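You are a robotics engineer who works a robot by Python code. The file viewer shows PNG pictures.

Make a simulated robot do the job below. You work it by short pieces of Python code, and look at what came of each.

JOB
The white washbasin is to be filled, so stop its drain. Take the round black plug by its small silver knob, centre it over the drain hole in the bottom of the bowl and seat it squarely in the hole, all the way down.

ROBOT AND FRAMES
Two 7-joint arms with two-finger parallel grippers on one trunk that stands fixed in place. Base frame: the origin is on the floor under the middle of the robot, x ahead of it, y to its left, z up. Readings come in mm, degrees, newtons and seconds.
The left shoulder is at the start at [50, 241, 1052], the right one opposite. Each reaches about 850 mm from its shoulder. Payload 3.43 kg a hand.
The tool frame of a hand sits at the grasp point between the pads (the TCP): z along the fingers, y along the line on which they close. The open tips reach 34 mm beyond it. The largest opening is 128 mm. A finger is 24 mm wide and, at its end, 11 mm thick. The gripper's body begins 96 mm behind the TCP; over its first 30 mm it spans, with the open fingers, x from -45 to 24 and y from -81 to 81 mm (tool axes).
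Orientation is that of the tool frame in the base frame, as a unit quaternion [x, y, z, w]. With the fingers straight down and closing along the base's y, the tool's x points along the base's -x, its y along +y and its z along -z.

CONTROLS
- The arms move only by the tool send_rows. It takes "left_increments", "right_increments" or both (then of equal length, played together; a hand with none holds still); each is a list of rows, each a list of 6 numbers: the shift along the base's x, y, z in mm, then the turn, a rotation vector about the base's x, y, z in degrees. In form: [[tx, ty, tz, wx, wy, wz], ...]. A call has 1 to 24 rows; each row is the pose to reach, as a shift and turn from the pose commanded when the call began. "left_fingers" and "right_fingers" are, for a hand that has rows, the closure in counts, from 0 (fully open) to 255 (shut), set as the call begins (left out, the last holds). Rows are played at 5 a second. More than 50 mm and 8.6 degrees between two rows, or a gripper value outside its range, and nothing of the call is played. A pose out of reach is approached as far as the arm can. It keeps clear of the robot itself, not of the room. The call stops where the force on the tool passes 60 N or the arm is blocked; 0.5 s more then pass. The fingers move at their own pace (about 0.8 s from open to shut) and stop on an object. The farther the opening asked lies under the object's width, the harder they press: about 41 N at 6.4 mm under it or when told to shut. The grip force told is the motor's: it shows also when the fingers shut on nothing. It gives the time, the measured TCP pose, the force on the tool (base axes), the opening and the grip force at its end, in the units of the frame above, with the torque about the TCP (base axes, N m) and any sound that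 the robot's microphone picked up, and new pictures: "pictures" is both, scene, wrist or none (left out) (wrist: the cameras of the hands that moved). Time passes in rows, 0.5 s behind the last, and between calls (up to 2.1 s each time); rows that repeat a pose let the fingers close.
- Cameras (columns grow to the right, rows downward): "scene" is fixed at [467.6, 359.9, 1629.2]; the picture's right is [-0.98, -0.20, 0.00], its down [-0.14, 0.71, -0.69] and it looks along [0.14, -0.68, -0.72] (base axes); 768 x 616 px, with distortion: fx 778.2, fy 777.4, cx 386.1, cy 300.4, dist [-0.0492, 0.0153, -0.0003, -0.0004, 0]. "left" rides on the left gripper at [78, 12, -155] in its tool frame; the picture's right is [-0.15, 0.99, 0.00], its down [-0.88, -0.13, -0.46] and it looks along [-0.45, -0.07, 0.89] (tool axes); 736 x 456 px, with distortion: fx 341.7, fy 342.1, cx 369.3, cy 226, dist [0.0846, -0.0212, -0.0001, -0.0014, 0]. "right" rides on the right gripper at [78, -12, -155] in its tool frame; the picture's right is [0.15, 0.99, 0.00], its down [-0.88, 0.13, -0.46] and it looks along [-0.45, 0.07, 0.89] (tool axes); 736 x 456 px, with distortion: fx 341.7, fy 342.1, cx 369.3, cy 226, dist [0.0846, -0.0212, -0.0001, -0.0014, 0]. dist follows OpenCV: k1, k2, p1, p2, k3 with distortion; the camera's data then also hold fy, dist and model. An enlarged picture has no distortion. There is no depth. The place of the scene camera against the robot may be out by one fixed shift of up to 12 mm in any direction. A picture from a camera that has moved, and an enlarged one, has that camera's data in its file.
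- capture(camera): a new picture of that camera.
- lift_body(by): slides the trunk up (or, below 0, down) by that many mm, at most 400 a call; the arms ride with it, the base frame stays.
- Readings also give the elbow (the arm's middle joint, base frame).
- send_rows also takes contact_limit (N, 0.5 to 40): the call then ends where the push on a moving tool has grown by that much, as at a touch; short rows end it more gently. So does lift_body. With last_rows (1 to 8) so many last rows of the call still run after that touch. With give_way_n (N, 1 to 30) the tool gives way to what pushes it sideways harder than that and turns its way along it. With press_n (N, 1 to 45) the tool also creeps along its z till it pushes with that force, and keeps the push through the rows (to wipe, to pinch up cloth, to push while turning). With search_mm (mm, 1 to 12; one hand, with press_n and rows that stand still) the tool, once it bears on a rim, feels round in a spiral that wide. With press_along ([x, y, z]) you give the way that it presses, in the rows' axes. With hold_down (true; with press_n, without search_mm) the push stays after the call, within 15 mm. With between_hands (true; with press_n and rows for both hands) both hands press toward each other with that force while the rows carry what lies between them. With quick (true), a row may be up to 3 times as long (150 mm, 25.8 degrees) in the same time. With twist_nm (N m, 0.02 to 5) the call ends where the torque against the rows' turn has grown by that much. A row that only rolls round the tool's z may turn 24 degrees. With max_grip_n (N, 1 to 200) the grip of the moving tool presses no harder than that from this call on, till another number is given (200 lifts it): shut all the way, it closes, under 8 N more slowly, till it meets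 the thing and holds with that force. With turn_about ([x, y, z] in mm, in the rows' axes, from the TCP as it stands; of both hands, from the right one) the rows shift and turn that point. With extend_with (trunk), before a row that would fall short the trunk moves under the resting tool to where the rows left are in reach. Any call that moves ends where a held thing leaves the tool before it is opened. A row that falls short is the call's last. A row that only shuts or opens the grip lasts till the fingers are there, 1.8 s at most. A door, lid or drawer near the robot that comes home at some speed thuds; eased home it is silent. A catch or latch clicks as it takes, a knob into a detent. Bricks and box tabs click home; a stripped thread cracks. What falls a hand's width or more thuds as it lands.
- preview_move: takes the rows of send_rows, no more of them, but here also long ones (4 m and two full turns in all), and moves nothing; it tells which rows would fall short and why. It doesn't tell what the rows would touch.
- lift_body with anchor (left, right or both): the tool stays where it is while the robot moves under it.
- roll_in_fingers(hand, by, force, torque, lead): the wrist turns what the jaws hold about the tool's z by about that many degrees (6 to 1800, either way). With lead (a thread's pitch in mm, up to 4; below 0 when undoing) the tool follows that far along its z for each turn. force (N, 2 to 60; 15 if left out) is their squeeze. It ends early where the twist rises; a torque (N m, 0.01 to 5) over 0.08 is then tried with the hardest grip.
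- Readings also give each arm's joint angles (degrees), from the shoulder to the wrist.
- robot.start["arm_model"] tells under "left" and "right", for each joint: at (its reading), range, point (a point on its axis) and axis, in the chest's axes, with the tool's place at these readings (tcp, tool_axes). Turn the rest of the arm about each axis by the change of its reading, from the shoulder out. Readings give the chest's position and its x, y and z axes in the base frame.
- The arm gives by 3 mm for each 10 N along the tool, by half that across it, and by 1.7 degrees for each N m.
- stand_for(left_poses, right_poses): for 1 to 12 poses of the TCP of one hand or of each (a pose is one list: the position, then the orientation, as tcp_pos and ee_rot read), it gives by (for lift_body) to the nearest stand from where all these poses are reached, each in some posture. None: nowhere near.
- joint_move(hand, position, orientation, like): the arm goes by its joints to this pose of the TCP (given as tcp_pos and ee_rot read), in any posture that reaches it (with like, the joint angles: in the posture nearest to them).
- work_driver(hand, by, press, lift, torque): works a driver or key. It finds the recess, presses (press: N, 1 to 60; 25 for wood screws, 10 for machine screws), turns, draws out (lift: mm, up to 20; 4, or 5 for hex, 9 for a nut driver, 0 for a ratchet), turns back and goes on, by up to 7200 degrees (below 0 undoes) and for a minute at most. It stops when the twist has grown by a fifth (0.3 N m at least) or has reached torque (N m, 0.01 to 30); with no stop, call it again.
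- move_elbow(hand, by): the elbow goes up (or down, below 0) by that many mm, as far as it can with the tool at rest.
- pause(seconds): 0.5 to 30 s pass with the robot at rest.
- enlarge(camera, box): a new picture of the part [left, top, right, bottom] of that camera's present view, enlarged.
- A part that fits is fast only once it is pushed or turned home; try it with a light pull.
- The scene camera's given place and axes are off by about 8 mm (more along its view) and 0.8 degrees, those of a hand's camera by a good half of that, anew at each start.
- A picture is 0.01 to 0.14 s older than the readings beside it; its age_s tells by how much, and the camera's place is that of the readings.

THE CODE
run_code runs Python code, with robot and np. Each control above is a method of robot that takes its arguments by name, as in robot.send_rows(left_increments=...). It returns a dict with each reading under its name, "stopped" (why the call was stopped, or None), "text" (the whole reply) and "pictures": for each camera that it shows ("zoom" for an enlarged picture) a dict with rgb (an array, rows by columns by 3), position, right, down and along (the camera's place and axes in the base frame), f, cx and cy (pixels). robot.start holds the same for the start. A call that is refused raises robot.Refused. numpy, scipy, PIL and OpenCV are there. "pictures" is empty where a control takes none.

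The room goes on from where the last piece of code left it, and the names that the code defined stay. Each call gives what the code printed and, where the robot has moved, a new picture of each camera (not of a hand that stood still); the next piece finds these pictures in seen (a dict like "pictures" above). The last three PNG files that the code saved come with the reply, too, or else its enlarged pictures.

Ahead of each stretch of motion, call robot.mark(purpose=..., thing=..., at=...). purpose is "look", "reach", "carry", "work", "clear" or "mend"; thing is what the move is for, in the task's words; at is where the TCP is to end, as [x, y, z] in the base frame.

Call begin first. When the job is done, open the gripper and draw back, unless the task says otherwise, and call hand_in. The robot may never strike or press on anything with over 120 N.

Request:
begin()

```text
The code runs in /workdir/runs/start0.
time: 0.0
left_tcp_pos: [434.1, 74.7, 1175.6]
left_ee_rot: [0.0, 1.0, 0.0, 0.0]
left_wrist_force: [-0.4, -0.1, 0.2]
left_moment: [-0.01, 0.03, 0.03]
left_width: 128.1
left_grasp_force: 0.0
left_joint angles: [136.0, 11.0, -95.8, 58.5, -51.1, 115.2, -125.9]
left_elbow: [266.3, 280.5, 1275.6]
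right_tcp_pos: [355.6, -260.6, 1200.6]
right_ee_rot: [0.001, 1.0, 0.0, 0.0]
right_wrist_force: [-0.1, -0.7, 0.0]
right_moment: [0.0, -0.02, -0.06]
right_width: 128.0
right_grasp_force: 0.1
right_joint angles: [-13.1, 146.1, 47.8, 80.5, 144.8, -112.3, 33.9]
right_elbow: [122.2, -401.4, 1309.9]
trunk travel left (down, up): [-224.0, 177.0]
chest position: [0.7, 1.4, 1053.3]
chest axes: [[1.0, 0.0, 0.0], [0.0, 1.0, 0.0], [0.0, 0.0, 1.0]]
at 0 s; pictures: scene, right, left
```

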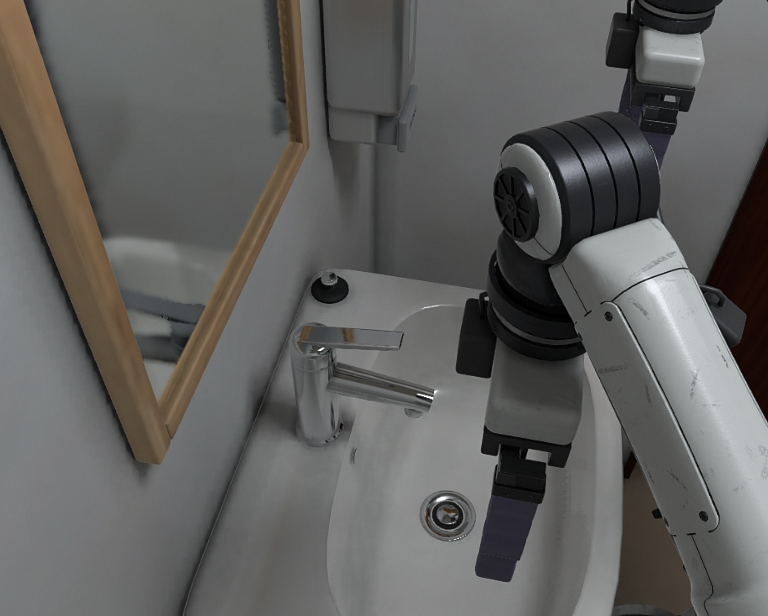

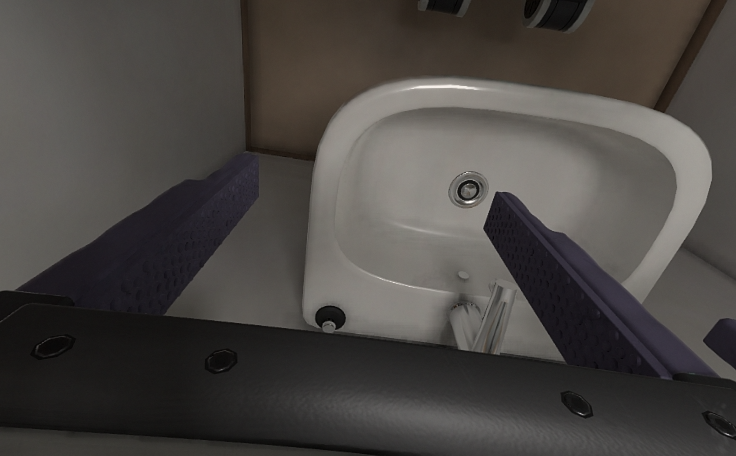

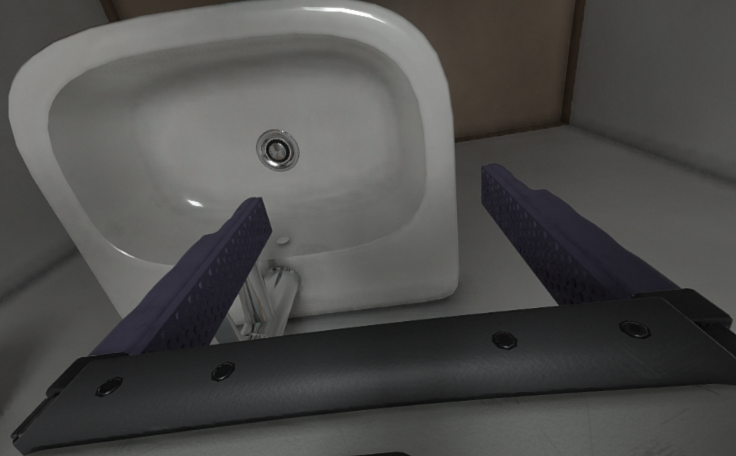

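```python
import numpy as np, cv2
from PIL import Image
print(robot.start.keys())
for k,v in robot.start['pictures'].items():
    print(k,{a:b for a,b in v.items() if a!='rgb'})
print(robot.start['arm_model'])
z1=robot.enlarge(camera='scene',box=[290,250,370,320])
z2=robot.enlarge(camera='scene',box=[405,478,490,553])
z3=robot.enlarge(camera='right',box=[295,290,365,345])
print(z1['text'])
for z in (z1,z2,z3):
    print({a:(b if a!='rgb' else b.shape) for a,b in z['pictures']['zoom'].items()})
```

```text
dict_keys(['stopped', 'text', 'time', 'left_tcp_pos', 'left_ee_rot', 'left_wrist_force', 'left_moment', 'left_width', 'left_grasp_force', 'left_joint angles', 'left_elbow', 'right_tcp_pos', 'right_ee_rot', 'right_wrist_force', 'right_moment', 'right_width', 'right_grasp_force', 'right_joint angles', 'right_elbow', 'trunk travel left (down, up)', 'chest position', 'chest axes', 'pictures', 'arm_model'])
scene {'position': array([ 467.6,  359.9, 1629.2]), 'right': array([-0.9799, -0.1997,  0.    ]), 'down': array([-0.1444,  0.7087, -0.6905]), 'along': array([ 0.1379, -0.6766, -0.7233]), 'f': 778.2, 'cx': 386.1, 'cy': 300.4, 'fy': 777.4, 'dist': array([-0.0492,  0.0153, -0.0003, -0.0004,  0.    ]), 'model': 'radial', 'age_s': 0.075}
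right {'position': array([ 278. , -271.8, 1357.7]), 'right': array([-0.1477,  0.9891,  0.0013]), 'down': array([0.8804, 0.1309, 0.4558]), 'along': array([ 0.4506,  0.0685, -0.8901]), 'f': 341.7, 'cx': 369.3, 'cy': 226.0, 'fy': 342.1, 'dist': array([ 0.0846, -0.0212, -0.0001, -0.0014,  0.    ]), 'model': 'radial', 'age_s': 0.027}
left {'position': array([ 357. ,   85.3, 1331.1]), 'right': array([ 1.457e-01,  9.893e-01, -2.000e-04]), 'down': array([ 0.8807, -0.1296,  0.4554]), 'along': array([ 0.4506, -0.0665, -0.8902]), 'f': 341.7, 'cx': 369.3, 'cy': 226.0, 'fy': 342.1, 'dist': array([ 0.0846, -0.0212, -0.0001, -0.0014,  0.    ]), 'model': 'radial', 'age_s': 0.042}
{'left': {'at': [136.03, 11.02, -95.84, 58.53, -51.13, 115.16, -125.9], 'range': [[-66.0, 170.0], [-23.0, 147.0], [-147.0, 147.0], [2.0, 144.0], [-164.0, 164.0], [-115.0, 115.0], [-172.0, 172.0]], 'point': [[50.0, 176.7, 0.0], [50.0, 241.1, 0.0], [113.4, 258.9, 65.7], [265.4, 280.9, 220.3], [325.8, 224.0, 272.5], [434.1, 74.4, 359.3], [434.1, 74.4, 304.3]], 'axis': [[0.0, -1.0, 0.0], [-0.7197, 0.0, 0.6943], [-0.6815, -0.1911, -0.7064], [0.7024, 0.0998, -0.7047], [-0.5308, 0.733, -0.4253], [0.81, 0.5865, -0.0001], [0.0, 0.0002, 1.0]], 'slides': [False, False, False, False, False, False, False], 'tcp': [434.1, 74.4, 123.3], 'tool_axes': [[-1.0, -0.0001, 0.0], [-0.0001, 1.0, -0.0002], [0.0, -0.0002, -1.0]]}, 'right': {'at': [-13.12, 146.07, 47.81, 80.52, 144.79, -112.3, 33.85], 'range': [[-66.0, 170.0], [-23.0, 147.0], [-147.0, 147.0], [2.0, 144.0], [-164.0, 164.0], [-115.0, 115.0], [-172.0, 172.0]], 'point': [[50.0, -176.8, 0.0], [50.0, -241.2, 0.0], [67.5, -293.1, 75.2], [123.4, -401.9, 255.5], [198.4, -365.5, 307.1], [355.2, -260.6, 384.6], [355.3, -260.6, 329.6]], 'axis': [[0.0, -1.0, 0.0], [-0.9739, 0.0, 0.2271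], [0.1884, -0.5581, 0.8081], [-0.6365, 0.5572, 0.5333], [0.7687, 0.5145, 0.38], [0.5561, -0.8311, 0.0001], [0.0005, 0.0002, -1.0]], 'slides': [False, False, False, False, False, False, False], 'tcp': [355.4, -260.5, 148.6], 'tool_axes': [[-1.0, 0.0011, -0.0005], [0.0011, 1.0, 0.0002], [0.0005, 0.0002, -1.0]]}}
8.76 times; it has an f, cx and cy of its own
{'position': array([ 467.6,  359.9, 1629.2]), 'right': array([-0.9799, -0.1997,  0.    ]), 'down': array([-0.1444,  0.7087, -0.6905]), 'along': array([ 0.1379, -0.6766, -0.7233]), 'f': 6816.2, 'cx': 875.5, 'cy': 442.5, 'age_s': 0.075, 'rgb': (614, 768, 3)}
{'position': array([ 467.6,  359.9, 1629.2]), 'right': array([-0.9799, -0.1997,  0.    ]), 'down': array([-0.1444,  0.7087, -0.6905]), 'along': array([ 0.1379, -0.6766, -0.7233]), 'f': 6274.0, 'cx': -114.1, 'cy': -1437.3, 'age_s': 0.075, 'rgb': (614, 768, 3)}
{'position': array([ 278. , -271.8, 1357.7]), 'right': array([-0.1477,  0.9891,  0.0013]), 'down': array([0.8804, 0.1309, 0.4558]), 'along': array([ 0.4506,  0.0685, -0.8901]), 'f': 2861.0, 'cx': 694.4, 'cy': -531.5, 'age_s': 0.027, 'rgb': (454, 736, 3)}
at 0 s; pictures: 002_zoom.png, 003_zoom.png, 004_zoom.png
```

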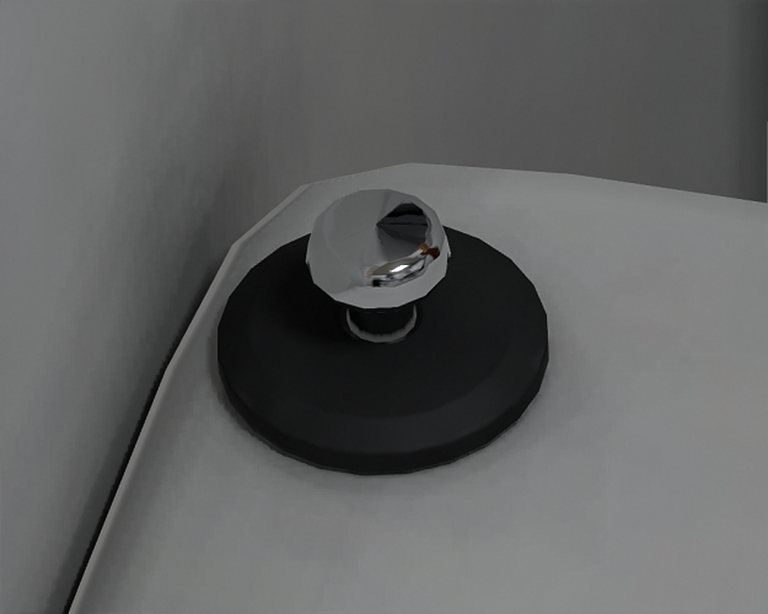

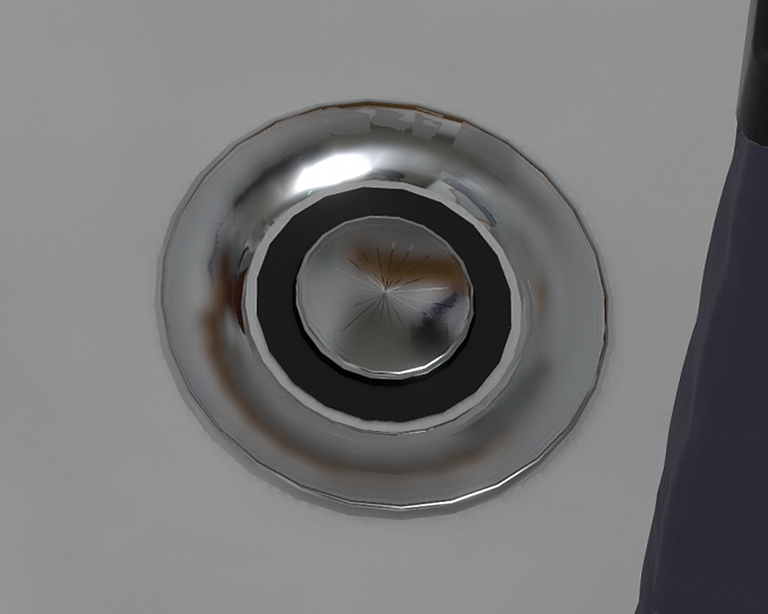

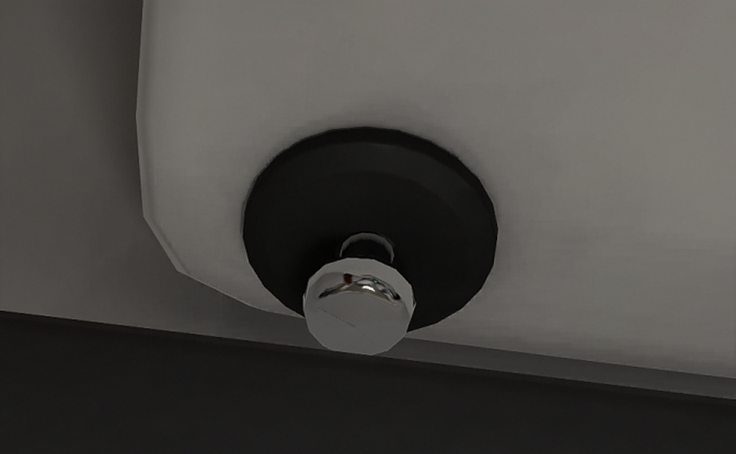

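```python
z4=robot.enlarge(camera='right',box=[433,162,503,217])
z5=robot.enlarge(camera='left',box=[243,122,313,177])
Z=lambda z:z['pictures']['zoom']
def ray(c,u,v):
    if 'dist' in c and c.get('dist') is not None:
        K=np.array([[c['f'],0,c['cx']],[0,c.get('fy',c['f']),c['cy']],[0,0,1]])
        x,y=cv2.undistortPoints(np.array([[[u,v]]],float),K,np.array(c['dist'],float))[0,0]
    else:
        x=(u-c['cx'])/c['f'];y=(v-c['cy'])/c['f']
    d=np.array(c['along'])+x*np.array(c['right'])+y*np.array(c['down'])
    return np.array(c['position'],float),d/np.linalg.norm(d)
def tri(*rs):
    A=np.zeros((3,3));b=np.zeros(3)
    for o,d in rs:
        M=np.eye(3)-np.outer(d,d);A+=M;b+=M@o
    p=np.linalg.solve(A,b)
    return p,[round(float(np.linalg.norm(np.cross(p-o,d))),1) for o,d in rs]
def onz(r,z):
    o,d=r;return o+d*(z-o[2])/d[2]
def proj(c,p):
    q=np.array(p,float)-c['position']
    x=q@c['right']/(q@c['along']);y=q@c['down']/(q@c['along'])
    if c.get('dist') is not None:
        k1,k2,p1,p2,k3=c['dist'];r2=x*x+y*y
        f=1+k1*r2+k2*r2*r2
        x,y=x*f+2*p1*x*y+p2*(r2+2*x*x),y*f+p1*(r2+2*y*y)+2*p2*x*y
    return np.array([c['cx']+c['f']*x,c['cy']+c.get('fy',c['f'])*y])
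np.set_printoptions(precision=2,suppress=True)
print('knob',tri(ray(Z(z1),378,240),ray(Z(z3),359,308)))
print('stem base',tri(ray(Z(z1),381,316),ray(Z(z3),367,254)))
S=robot.start['pictures']
print('drain',tri(ray(Z(z2),383,305),ray(S['right'],468,189),ray(S['left'],278,150)))
```

```text
knob (array([ 664.24, -279.52,  964.08]), [6.7, 6.7])
stem base (array([ 664.57, -279.42,  949.41]), [6.6, 6.6])
drain (array([473.5 , -76.2 , 808.55]), [14.2, 11.9, 3.5])
at 0 s; pictures: 005_zoom.png, 006_zoom.png
```

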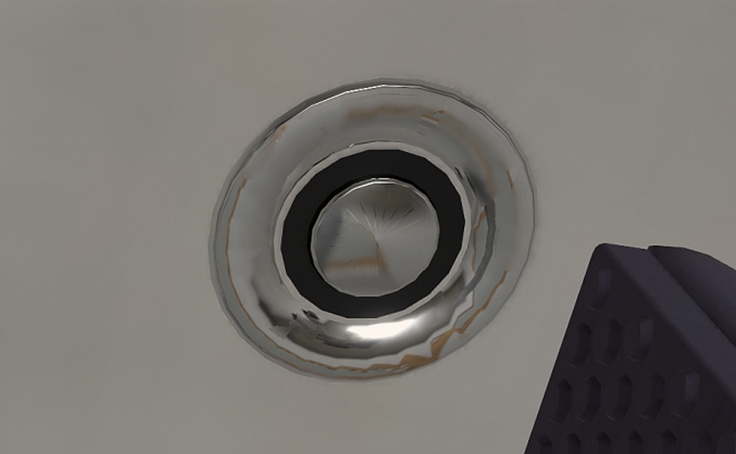

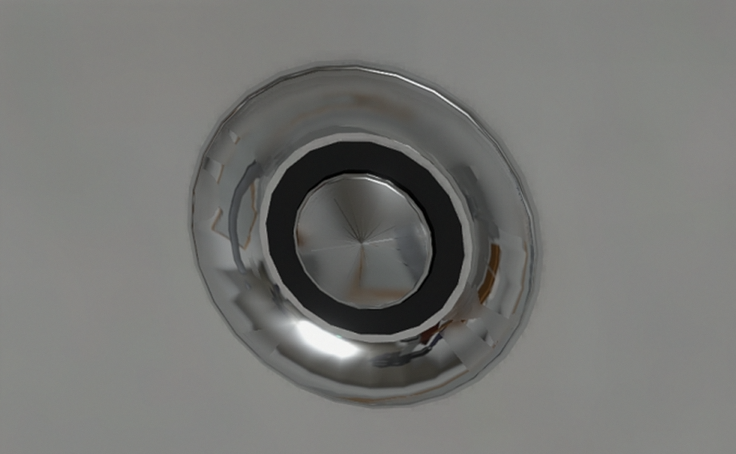

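```python
print('drain L+R',tri(ray(Z(z4),372,232),ray(Z(z5),365,237)))
print('drain flange L+R',tri(ray(Z(z4),374,228),ray(Z(z5),364,235)))
print('drain cap L+R',tri(ray(Z(z4),376,234),ray(Z(z5),361,241)))
a=robot.enlarge(camera='scene',box=[260,290,470,458])
b=robot.enlarge(camera='right',box=[420,255,560,365])
c=robot.enlarge(camera='scene',box=[230,0,480,200])
```

```text
drain L+R (array([468.86, -72.62, 806.93]), [4.9, 4.9])
drain flange L+R (array([468.13, -72.56, 807.2 ]), [5.1, 5.1])
drain cap L+R (array([468.57, -72.66, 809.63]), [5.2, 5.2])
at 0 s; pictures: 007_zoom.png, 008_zoom.png, 009_zoom.png
```

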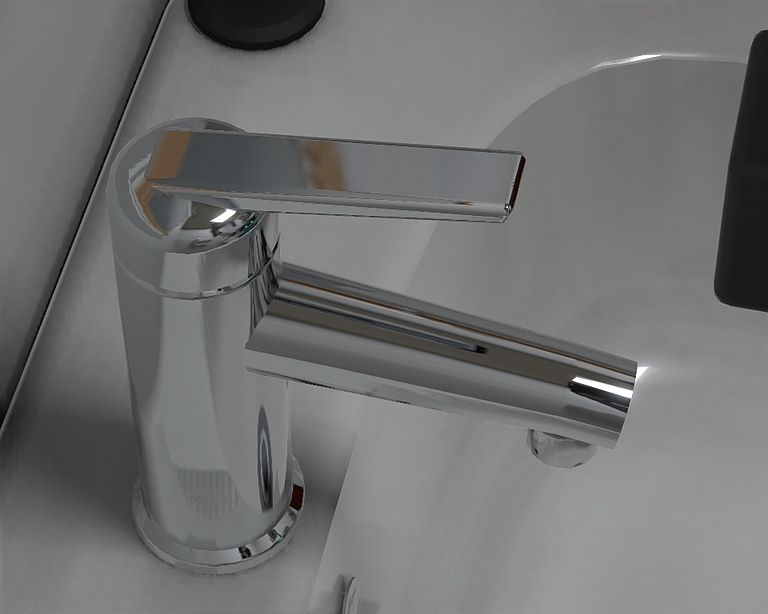

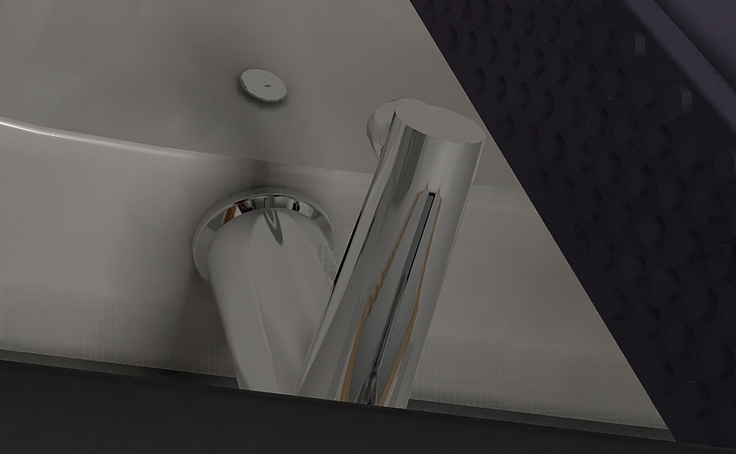

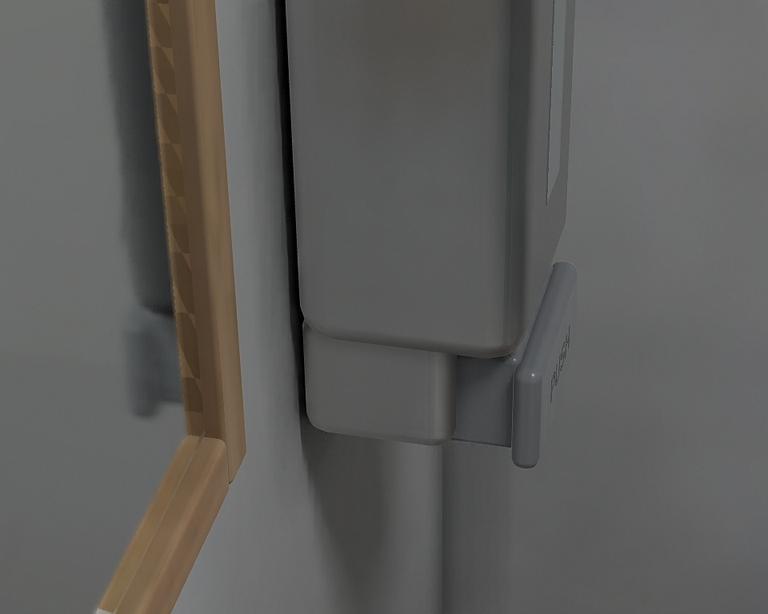

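```python
print('spout tip',tri(ray(Z(a),627,403),ray(Z(b),439,121)))
print('tap base',tri(ray(Z(a),218,500),ray(Z(b),264,245)))
print('overflow',tri(ray(S['scene'],353.5,456),ray(Z(b),263,85),ray(S['left'],282,240)))
for zz in (935,945):
    print(zz,'back edge scene',[onz(ray(Z(a),*p),zz) for p in [(165,5),(5,420)]],onz(ray(S['scene'],187,605),zz), onz(ray(Z(z1),72,610),zz), onz(ray(Z(z1),163,378),zz))
    print('  right',[onz(ray(Z(b),*p),zz) for p in [(5,350),(660,428)]],onz(ray(Z(z3),420,337),zz),onz(ray(Z(z3),730,376),zz))
    print('  left',[onz(ray(S['left'],*p),zz) for p in [(300,318),(440,299)]])
    print('  plug c scene',onz(ray(Z(z1),383,350),zz),' right',onz(ray(Z(z3),370,230),zz))
def onx(r,x):
    o,d=r;return o+d*(x-o[0])/d[0]
for xx in (695,705):
    print(xx,'mirror corners',onx(ray(Z(c),245,455),xx),onx(ray(S['scene'],137,460),xx))
    print('  disp at wall',onx(ray(Z(c),305,425),xx),onx(ray(Z(c),300,320),xx),onx(ray(Z(c),285,0),xx))
# sizes
for zc,p,ws in ((Z(z1),np.array([664,-280,950]),[331,143,72]),(Z(z3),np.array([664,-280,950]),[254,112,55]),(Z(z2),np.array([470,-74,808]),[450,278,254,176])):
    dep=(p-zc['position'])@zc['along'];print(dep,[w*dep/zc['f'] for w in ws])
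```

```text
spout tip (array([ 506.19,  -77.26, 1027.31]), [8.2, 8.2])
tap base (array([621.73, -76.72, 949.53]), [8.0, 8.0])
overflow (array([583.44, -76.44, 900.66]), [12.5, 8.3, 4.3])
935 back edge scene [array([ 702.42, -284.5 ,  935.  ]), array([ 702.4 , -106.81,  935.  ])] [700.19 120.04 935.  ] [ 701.91 -236.19  935.  ] [ 701.69 -281.68  935.  ]
  right [array([ 692.03, -155.81,  935.  ]), array([695.16, 120.22, 935.  ])] [ 689.55 -264.28  935.  ] [ 690.79 -202.44  935.  ]
  left [array([694.93, -69.04, 935.  ]), array([690.01, 139.94, 935.  ])]
  plug c scene [ 672.44 -293.32  935.  ]  right [ 663.73 -276.64  935.  ]
945 back edge scene [array([ 699.04, -275.21,  945.  ]), array([ 699.01, -100.09,  945.  ])] [696.84 123.49 945.  ] [ 698.54 -227.6   945.  ] [ 698.31 -272.43  945.  ]
  right [array([ 682.23, -158.56,  945.  ]), array([685.29, 110.95, 945.  ])] [ 679.81 -264.46  945.  ] [ 681.02 -204.08  945.  ]
  left [array([686.4 , -65.15, 945.  ]), array([681.6 , 138.56, 945.  ])]
  plug c scene [ 669.49 -283.91  945.  ]  right [ 654.61 -276.53  945.  ]
695 mirror corners [ 695.   -327.21 1122.25] [ 695.    109.99 1164.48]
  disp at wall [ 695.   -406.52 1081.87] [ 695.   -408.77 1128.65] [ 695.   -415.05 1253.21]
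705 mirror corners [ 705.   -357.43 1099.95] [ 705.     99.   1144.04]
  disp at wall [ 705.   -440.22 1057.8 ] [ 705.   -442.57 1106.63] [ 705.   -449.13 1236.68]
951.3052600000001 [np.float64(46.19612702972331), np.float64(19.957843399548135), np.float64(10.048704369003259)]
536.26367 [np.float64(47.609567347081445), np.float64(20.99319505068158), np.float64(10.30915828381685)]
887.88166 [np.float64(63.68293704175965), np.float64(39.3419033280204), np.float64(35.945480019126556), np.float64(24.90710426522155)]
at 0 s; pictures: none, as the robot has not moved
```

```python
from scipy.spatial.transform import Rotation as R
g=robot.enlarge(camera='scene',box=[400,200,700,600])
h=robot.enlarge(camera='scene',box=[560,0,768,170])
im=Z(g)['rgb'].copy()
tl=np.array(robot.start['left_tcp_pos']);Rl=R.from_quat(robot.start['left_ee_rot'])
for p in [(0,0,0),(12,64,34),(-12,64,34),(12,75,34),(-12,75,34),(-45,81,-96),(24,81,-96),(-45,81,-126),(24,81,-126),(78,12,-155),(-70,0,-150),(-70,0,-200),(0,0,-236)]:
    u=proj(Z(g),tl+Rl.apply(p));cv2.circle(im,tuple(int(x) for x in u),3,(255,0,0),-1);cv2.putText(im,str(p),tuple(int(x)+4 for x in u),0,0.35,(255,255,0))
Image.fromarray(im).save('g.png')
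Image.fromarray(Z(h)['rgb']).save('h.png')
for p in [(50,110),(75,75),(130,55),(200,42),(290,33),(360,38),(400,65),(420,110),(428,170)]:
    print('inner rim L',onz(ray(S['left'],*p),937))
for p in [(10,100),(50,40),(130,15),(290,0)]:
    print('outer rim L',onz(ray(S['left'],*p),937))
for p in [(335,215),(340,170),(365,128),(400,112),(460,107),(550,118),(360,268),(430,288)]:
    print('inner rim R',onz(ray(S['right'],*p),937))
```

```text
inner rim L [ 372.54 -255.56  937.  ]
inner rim L [ 344.19 -212.68  937.  ]
inner rim L [ 333.49 -151.17  937.  ]
inner rim L [330.72 -79.49 937.  ]
inner rim L [334.33   9.85 937.  ]
inner rim L [347.85  77.38 937.  ]
inner rim L [377.12 114.33 937.  ]
inner rim L [423.7  131.55 937.  ]
inner rim L [492.65 135.94 937.  ]
outer rim L [ 358.65 -288.59  937.  ]
outer rim L [ 312.92 -218.72  937.  ]
outer rim L [ 302.22 -135.01  937.  ]
outer rim L [308.92  16.88 937.  ]
inner rim R [ 481.24 -288.    937.  ]
inner rim R [ 417.37 -288.1   937.  ]
inner rim R [ 361.31 -263.96  937.  ]
inner rim R [ 337.36 -225.91  937.  ]
inner rim R [ 322.24 -158.11  937.  ]
inner rim R [320.35 -51.83 937.  ]
inner rim R [ 561.69 -242.71  937.  ]
inner rim R [ 581.82 -132.69  937.  ]
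at 0 s; pictures: g.png, h.png
```

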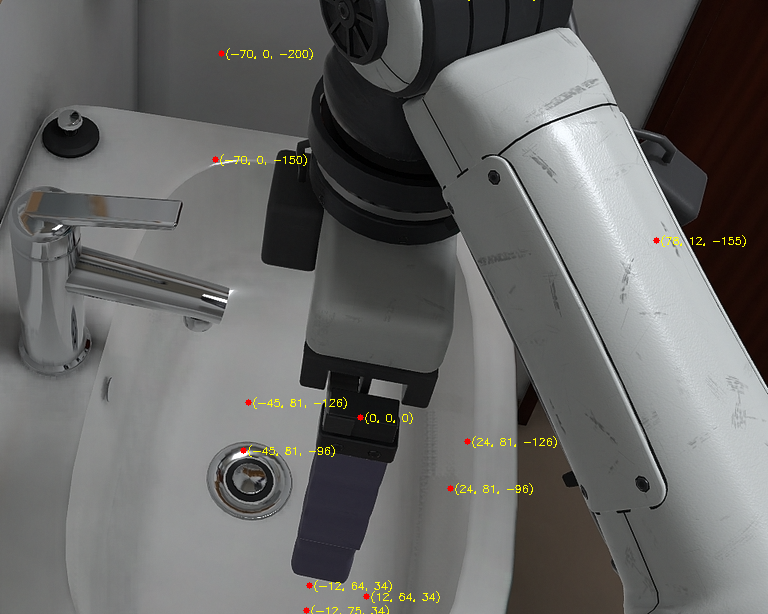

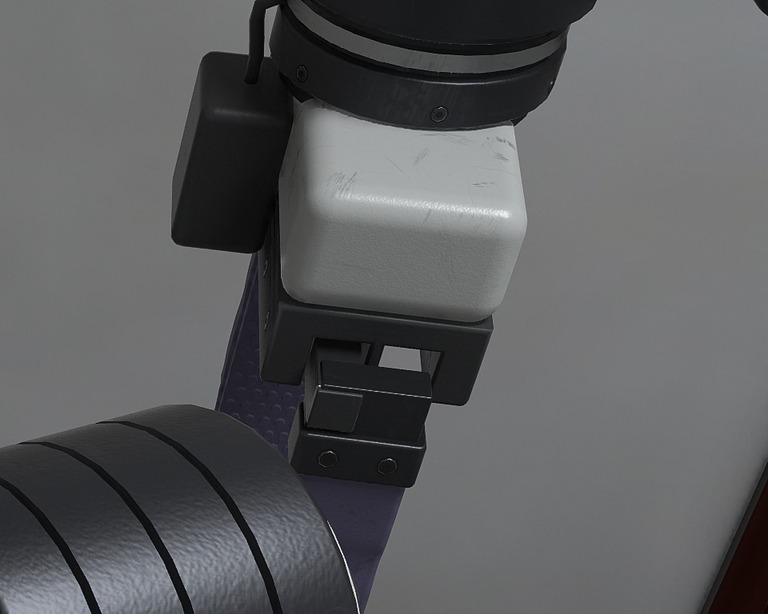

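```python
f1=robot.enlarge(camera='right',box=[205,140,305,210])
f2=robot.enlarge(camera='right',box=[455,180,555,250])
tr0=np.array(robot.start['right_tcp_pos']);Rr0=R.from_quat(robot.start['right_ee_rot'])
for nm,f,s in (('f1',f1,-1),('f2',f2,1)):
    im=np.clip(Z(f)['rgb'].astype(float)*1.8,0,255).astype(np.uint8)
    for p in [(12,64*s,34),(-12,64*s,34),(12,75*s,34),(0,64*s,34)]:
        u=proj(Z(f),tr0+Rr0.apply(p));print(nm,p,u);cv2.circle(im,tuple(int(x) for x in u),3,(255,0,0),-1)
    Image.fromarray(im).save(nm+'.png')
Rg=R.from_euler('y',-18,degrees=True)*R.from_quat([0,1,0,0])
zt=Rg.apply([0,0,1]);print(zt)
knob=np.array([662,-278,960.])
def rows_to(p0,R0,p1,R1,n):
    w=(R1*R0.inv()).as_rotvec(degrees=True);out=[]
    for i in range(1,n+1):
        t=i/n;s=t*t*(3-2*t)
        out.append([float(x) for x in list((np.array(p1)-p0)*s)+list(w*s)])
    return out
for p in (knob-zt*85,knob-zt*27,np.array([470,-74,828])-zt*27):
    print(p,robot.preview_move(right_increments=rows_to(tr0,Rr0,p,Rg,14))['text'])
```

```text
f1 (12, -64, 34) [394.68 142.09]
f1 (-12, -64, 34) [392.89 392.22]
f1 (12, -75, 34) [267.31 123.76]
f1 (0, -64, 34) [393.76 270.51]
f2 (12, 64, 34) [197.22  87.22]
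f2 (-12, 64, 34) [124.88 316.34]
f2 (12, 75, 34) [312.64 103.84]
f2 (0, 64, 34) [160.12 204.72]
[ 0.31  0.   -0.95]
[ 635.73 -278.   1040.84] right hand would fall short: row 13, 14 (row 13: joint 1, 2 at its end (1 is at the shoulder); short by 9.0 mm and 0.0 degrees; another posture of the arm reaches the last pose; with extend_with the robot looks for a place from which the rows are in reach)
[ 653.66 -278.    985.68] right hand would fall short: row 13, 14 (row 13: joint 1, 2 at its end (1 is at the shoulder); short by 9.0 mm and 0.0 degrees; another posture of the arm reaches the last pose; with extend_with the robot looks for a place from which the rows are in reach)
[461.66 -74.   853.68] right hand would fall short: row 11, 12, 13, 14 (row 11: joint 1, 2 at its end (1 is at the shoulder); short by 20.0 mm and 1.0 degrees; another posture of the arm reaches the last pose; with extend_with the robot looks for a place from which the rows are in reach)
at 0 s; pictures: scene, f1.png, f2.png
```

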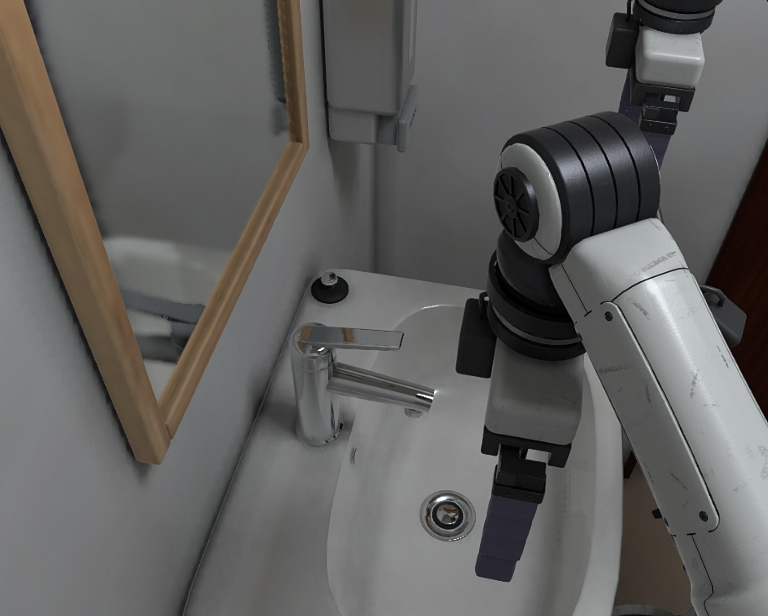

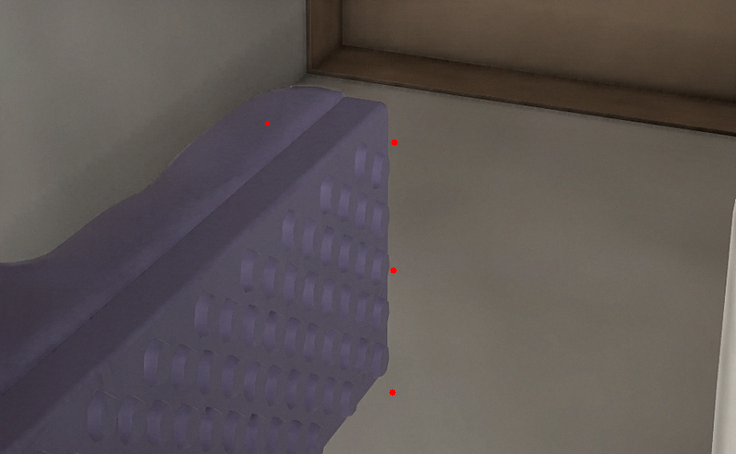

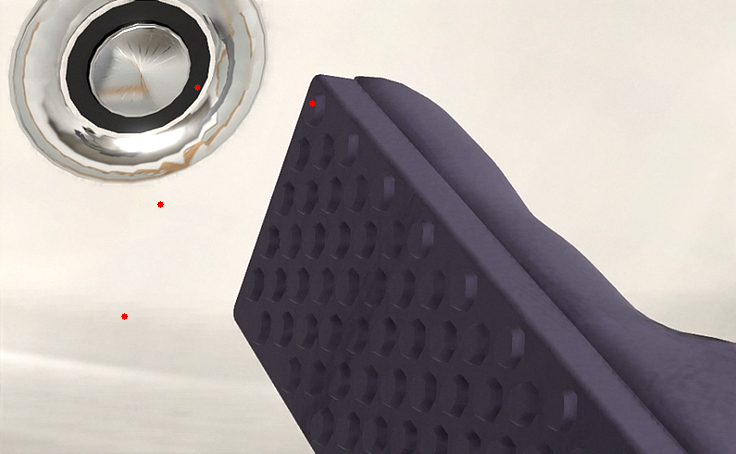

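```python
from scipy.optimize import least_squares
AM=robot.start['arm_model']
def fk(hand,q,chest):
    m=AM[hand];Rt=np.eye(3);t=np.zeros(3);pts=[]
    for i in range(7):
        p=np.array(m['point'][i]);ax=np.array(m['axis'][i]);ax=ax/np.linalg.norm(ax)
        pts.append(Rt@p+t+chest)
        Ri=R.from_rotvec(ax*np.radians(q[i]-m['at'][i])).as_matrix()
        t=t+Rt@(p-Ri@p);Rt=Rt@Ri
    return Rt@np.array(m['tcp'])+t+chest,R.from_matrix(Rt@np.array(m['tool_axes']).T),pts
def ik(hand,p,Rt,q0,chest,q3=None,w=0.01):
    m=AM[hand];lo,hi=np.array(m['range']).T
    def res(q):
        a,b,_=fk(hand,q,chest)
        r=list(a-p)+list((b*Rt.inv()).as_rotvec(degrees=True)*5)+list(w*(q-q0))
        if q3 is not None:r.append((q[2]-q3))
        return r
    s=least_squares(res,np.clip(q0,lo+.1,hi-.1),bounds=(lo,hi))
    return s.x,np.linalg.norm(s.fun[:6])
ch=np.array(robot.start['chest position']);q0=np.array(robot.start['right_joint angles'])
for p in (knob-zt*85,knob-zt*27,np.array([470,-74,828])-zt*27):
    print(p)
    for q3 in (0,20,40,60,80,100,120,140):
        q,e=ik('right',p,Rg,q0,ch,q3);print('  ',q,round(e,1),fk('right',q,ch)[2][3])
print(robot.stand_for(right_poses=[list(map(float,list(p)+list(Rg.as_quat()))) for p in (knob-zt*85,knob-zt*27,np.array([470,-74,828])-zt*27)])['text'])
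```

```text
[ 635.73 -278.   1040.84]
   [-43.89 147.    45.26  69.96 123.48 -69.99  22.65] 31.4 [ 246.51 -396.69 1236.44]
   [-46.79 147.    50.19  67.71 120.11 -73.22  23.54] 24.9 [ 255.1  -395.71 1227.67]
   [-50.54 147.    56.76  65.03 115.6  -77.27  24.36] 17.8 [ 265.46 -394.56 1215.84]
   [-55.72 147.    66.35  61.92 108.94 -82.61  25.07] 10.4 [ 278.34 -393.21 1198.68]
   [-63.1  147.    80.96  59.16  98.5  -89.68  25.59] 4.5 [ 293.63 -392.   1172.94]
   [-66.   147.    87.49  58.77  93.85 -92.78  25.76] 4.6 [ 298.56 -391.8  1162.64]
   [-66.   147.    88.37  58.78  93.36 -93.51  25.82] 7.7 [ 298.44 -391.79 1162.92]
   [-66.   147.    89.25  58.78  92.88 -94.23  25.87] 11.5 [ 298.32 -391.78 1163.21]
[ 653.66 -278.    985.68]
   [-49.85 147.    45.    70.24 121.   -64.24  23.54] 30.8 [ 264.47 -396.74 1215.05]
   [-52.7  147.    49.88  67.99 117.65 -67.52  24.35] 24.2 [ 271.99 -395.77 1205.61]
   [-56.4  147.    56.41  65.3  113.18 -71.62  25.06] 17.1 [ 280.97 -394.62 1192.94]
   [-61.56 147.    65.97  62.14 106.56 -77.05  25.58] 9.6 [ 291.98 -393.26 1174.65]
   [-66.   147.    74.96  60.2  100.21 -81.73  25.86] 5.4 [ 299.98 -392.37 1158.54]
   [-66.   147.    75.83  60.28  99.64 -82.51  26.08] 7.4 [ 299.9  -392.3  1158.83]
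   [-66.   147.    76.7   60.34  99.09 -83.29  26.28] 10.6 [ 299.81 -392.24 1159.11]
   [-66.   146.6   77.67  61.01  98.41 -83.93  26.69] 14.7 [ 298.74 -394.07 1159.  ]
[461.66 -74.   853.68]
   [-60.22 147.    60.73 118.17  87.72 -60.18  83.22] 40.9 [ 289.5  -393.95 1178.62]
   [-63.81 147.    64.98 117.29  86.31 -64.22  83.56] 35.0 [ 296.62 -393.38 1164.78]
   [-66.   147.    67.87 116.81  85.59 -66.97  83.63] 31.6 [ 300.53 -393.04 1156.22]
   [-66.   147.    68.58 116.79  85.98 -67.74  83.54] 31.2 [ 300.49 -392.96 1156.46]
   [-66.   147.    69.29 116.77  86.36 -68.49  83.47] 31.2 [ 300.44 -392.88 1156.69]
   [-66.   147.    69.99 116.76  86.72 -69.24  83.42] 31.6 [ 300.39 -392.81 1156.91]
   [-66.   147.    70.69 116.76  87.06 -69.99  83.37] 32.5 [ 300.34 -392.74 1157.14]
   [-66.   147.    71.38 116.77  87.4  -70.72  83.34] 33.7 [ 300.28 -392.68 1157.37]
by: 100.0
at 0 s; pictures: scene
```

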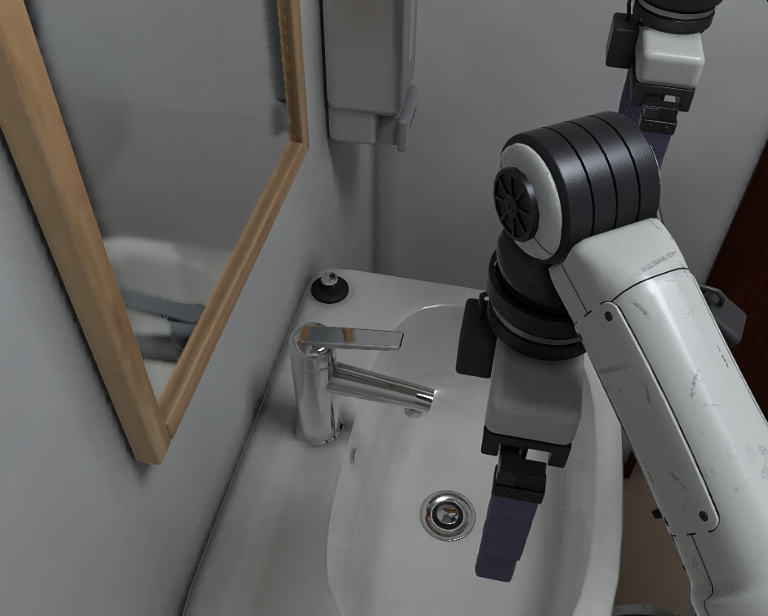

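```python
def Rt_(lean,yaw): return R.from_euler('z',yaw,degrees=True)*R.from_euler('y',-lean,degrees=True)*R.from_quat([0,1,0,0])
def ikfree(p,Rt,qs,chest,q3):
    def res(q):
        a,b,_=fk('right',q,chest)
        return list(a-p)+list((b*Rt.inv()).as_rotvec(degrees=True)*5)+[q[2]-q3]
    s=least_squares(res,qs,method='lm');return s.x,np.linalg.norm(s.fun)
lo,hi=np.array(AM['right']['range']).T
def best(p,Rt,dz):
    b=(-99,None);q=np.array([-50,148,50,70,120,-70,25.])
    for q3 in range(40,125,12):
        q,e=ikfree(p,Rt,q,ch+[0,0,dz],q3)
        m=min((q-lo).min(),(hi-q).min())
        if e<1 and m>b[0]:b=(round(m,1),q.round(0))
    return b
for dz in (0,-60):
  for lean in (20,25,30):
    for yaw in (0,20):
        Rt=Rt_(lean,yaw);print('plug',dz,lean,yaw,best(knob-Rt.apply([0,0,27]),Rt,dz))
    for yaw in (40,60,80):
        Rt=Rt_(lean,yaw);print('   drain',dz,lean,yaw,best(np.array([470,-74,826])-Rt.apply([0,0,27]),Rt,dz))
```

```text
plug 0 20 0 (np.float64(-0.6), array([-67., 147.,  76.,  61.,  98., -81.,  27.]))
plug 0 20 20 (np.float64(0.3), array([-62., 147.,  64.,  58., 115., -75.,   0.]))
   drain 0 20 40 (np.float64(1.3), array([-65., 146.,  64., 114.,  93., -56.,  38.]))
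   drain 0 20 60 (np.float64(0.2), array([-66., 144.,  64., 109., 102., -54.,   8.]))
   drain 0 20 80 (np.float64(-1.1), array([-67., 144.,  64., 103., 114., -56., -23.]))
plug 0 25 0 (np.float64(3.0), array([-59., 144.,  64.,  70., 103., -70.,  31.]))
plug 0 25 20 (np.float64(5.3), array([-60., 142.,  64.,  66., 112., -69.,   4.]))
   drain 0 25 40 (np.float64(0.5), array([-65., 142.,  64., 118.,  85., -52.,  42.]))
   drain 0 25 60 (np.float64(3.0), array([-57., 144.,  52., 113., 107., -40.,   5.]))
   drain 0 25 80 (np.float64(2.3), array([-59., 145.,  52., 105., 124., -44., -31.]))
plug 0 30 0 (np.float64(6.9), array([-59., 140.,  64.,  78.,  97., -66.,  36.]))
plug 0 30 20 (np.float64(6.9), array([-53., 140.,  52.,  74., 118., -57.,   4.]))
   drain 0 30 40 (np.float64(3.5), array([-57., 143.,  52., 122.,  80., -40.,  50.]))
   drain 0 30 60 (np.float64(7.4), array([-59., 140.,  52., 116., 102., -36.,   7.]))
   drain 0 30 80 (np.float64(5.2), array([-61., 141.,  52., 106., 126., -41., -35.]))
plug -60 20 0 (np.float64(-3.3), array([-67., 150.,  88.,  53.,  92., -91.,  23.]))
plug -60 20 20 (np.float64(-2.3), array([-67., 149.,  88.,  48.,  99., -90.,  -1.]))
   drain -60 20 40 (np.float64(0.8), array([-55., 146.,  64., 112., 104., -58.,  33.]))
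   drain -60 20 60 (np.float64(2.8), array([-57., 144.,  64., 108., 113., -58.,   4.]))
   drain -60 20 80 (np.float64(2.2), array([-59., 145.,  64., 101., 122., -61., -25.]))
plug -60 25 0 (np.float64(1.1), array([-61., 146.,  76.,  63.,  99., -82.,  27.]))
plug -60 25 20 (np.float64(3.0), array([-61., 144.,  76.,  58., 107., -80.,   2.]))
   drain -60 25 40 (np.float64(4.5), array([-56., 143.,  64., 117.,  98., -55.,  37.]))
   drain -60 25 60 (np.float64(7.1), array([-58., 140.,  64., 111., 110., -53.,   4.]))
   drain -60 25 80 (np.float64(6.0), array([-60., 141.,  64., 103., 123., -57., -27.]))
plug -60 30 0 (np.float64(5.5), array([-60., 142.,  76.,  71.,  95., -77.,  32.]))
plug -60 30 20 (np.float64(6.3), array([-54., 141.,  64.,  67., 114., -69.,   3.]))
   drain -60 30 40 (np.float64(8.2), array([-56., 139.,  64., 121.,  91., -51.,  41.]))
   drain -60 30 60 (np.float64(7.3), array([-59., 136.,  64., 115., 107., -49.,   5.]))
   drain -60 30 80 (np.float64(5.8), array([-52., 141.,  52., 105., 134., -47., -37.]))
at 0 s; pictures: none, as the robot has not moved
```

```python
def bright(c,k=2.0): return np.clip(c['rgb'].astype(float)*k,0,255).astype(np.uint8)
l1=robot.enlarge(camera='left',box=[215,180,315,250])
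l2=robot.enlarge(camera='left',box=[440,150,540,220])
Image.fromarray(np.vstack([bright(Z(l1)),bright(Z(l2))])).save('l.png')
scr={'right':[(54,346),(221,361),(577,404),(721,423)],'left':[(108,386),(222,371),(504,340),(634,329)]}
SC={};tiles=[]
for cam in scr:
    row=[]
    for i,(u,v) in enumerate(scr[cam]):
        x0=int(min(max(u-40,0),656));y0=int(min(v-25,406))
        e=Z(robot.enlarge(camera=cam,box=[x0,y0,x0+80,y0+50]));SC[cam,i]=e
        o,d=ray(S[cam],u,v);uv=proj(e,o+100*d);im=bright(e,3.5)
        cv2.circle(im,tuple(int(x) for x in uv),4,(255,0,0),-1)
        row.append(cv2.resize(im,(368,227)));print(cam,i,uv/2)
    tiles.append(np.hstack(row))
Image.fromarray(np.vstack(tiles)).save('s.png')
Image.fromarray(cv2.resize(bright(S['right'],2.5),None,fx=2,fy=2,interpolation=cv2.INTER_CUBIC)).save('r.png')
```

```text
right 0 [182.43 112.93]
right 1 [182.61 113.77]
right 2 [185.42 113.69]
right 3 [290.17 109.98]
left 0 [182.59 113.47]
left 1 [182.64 113.86]
left 2 [185.19 113.79]
left 3 [185.53 113.1 ]
at 0 s; pictures: l.png, s.png, r.png
```

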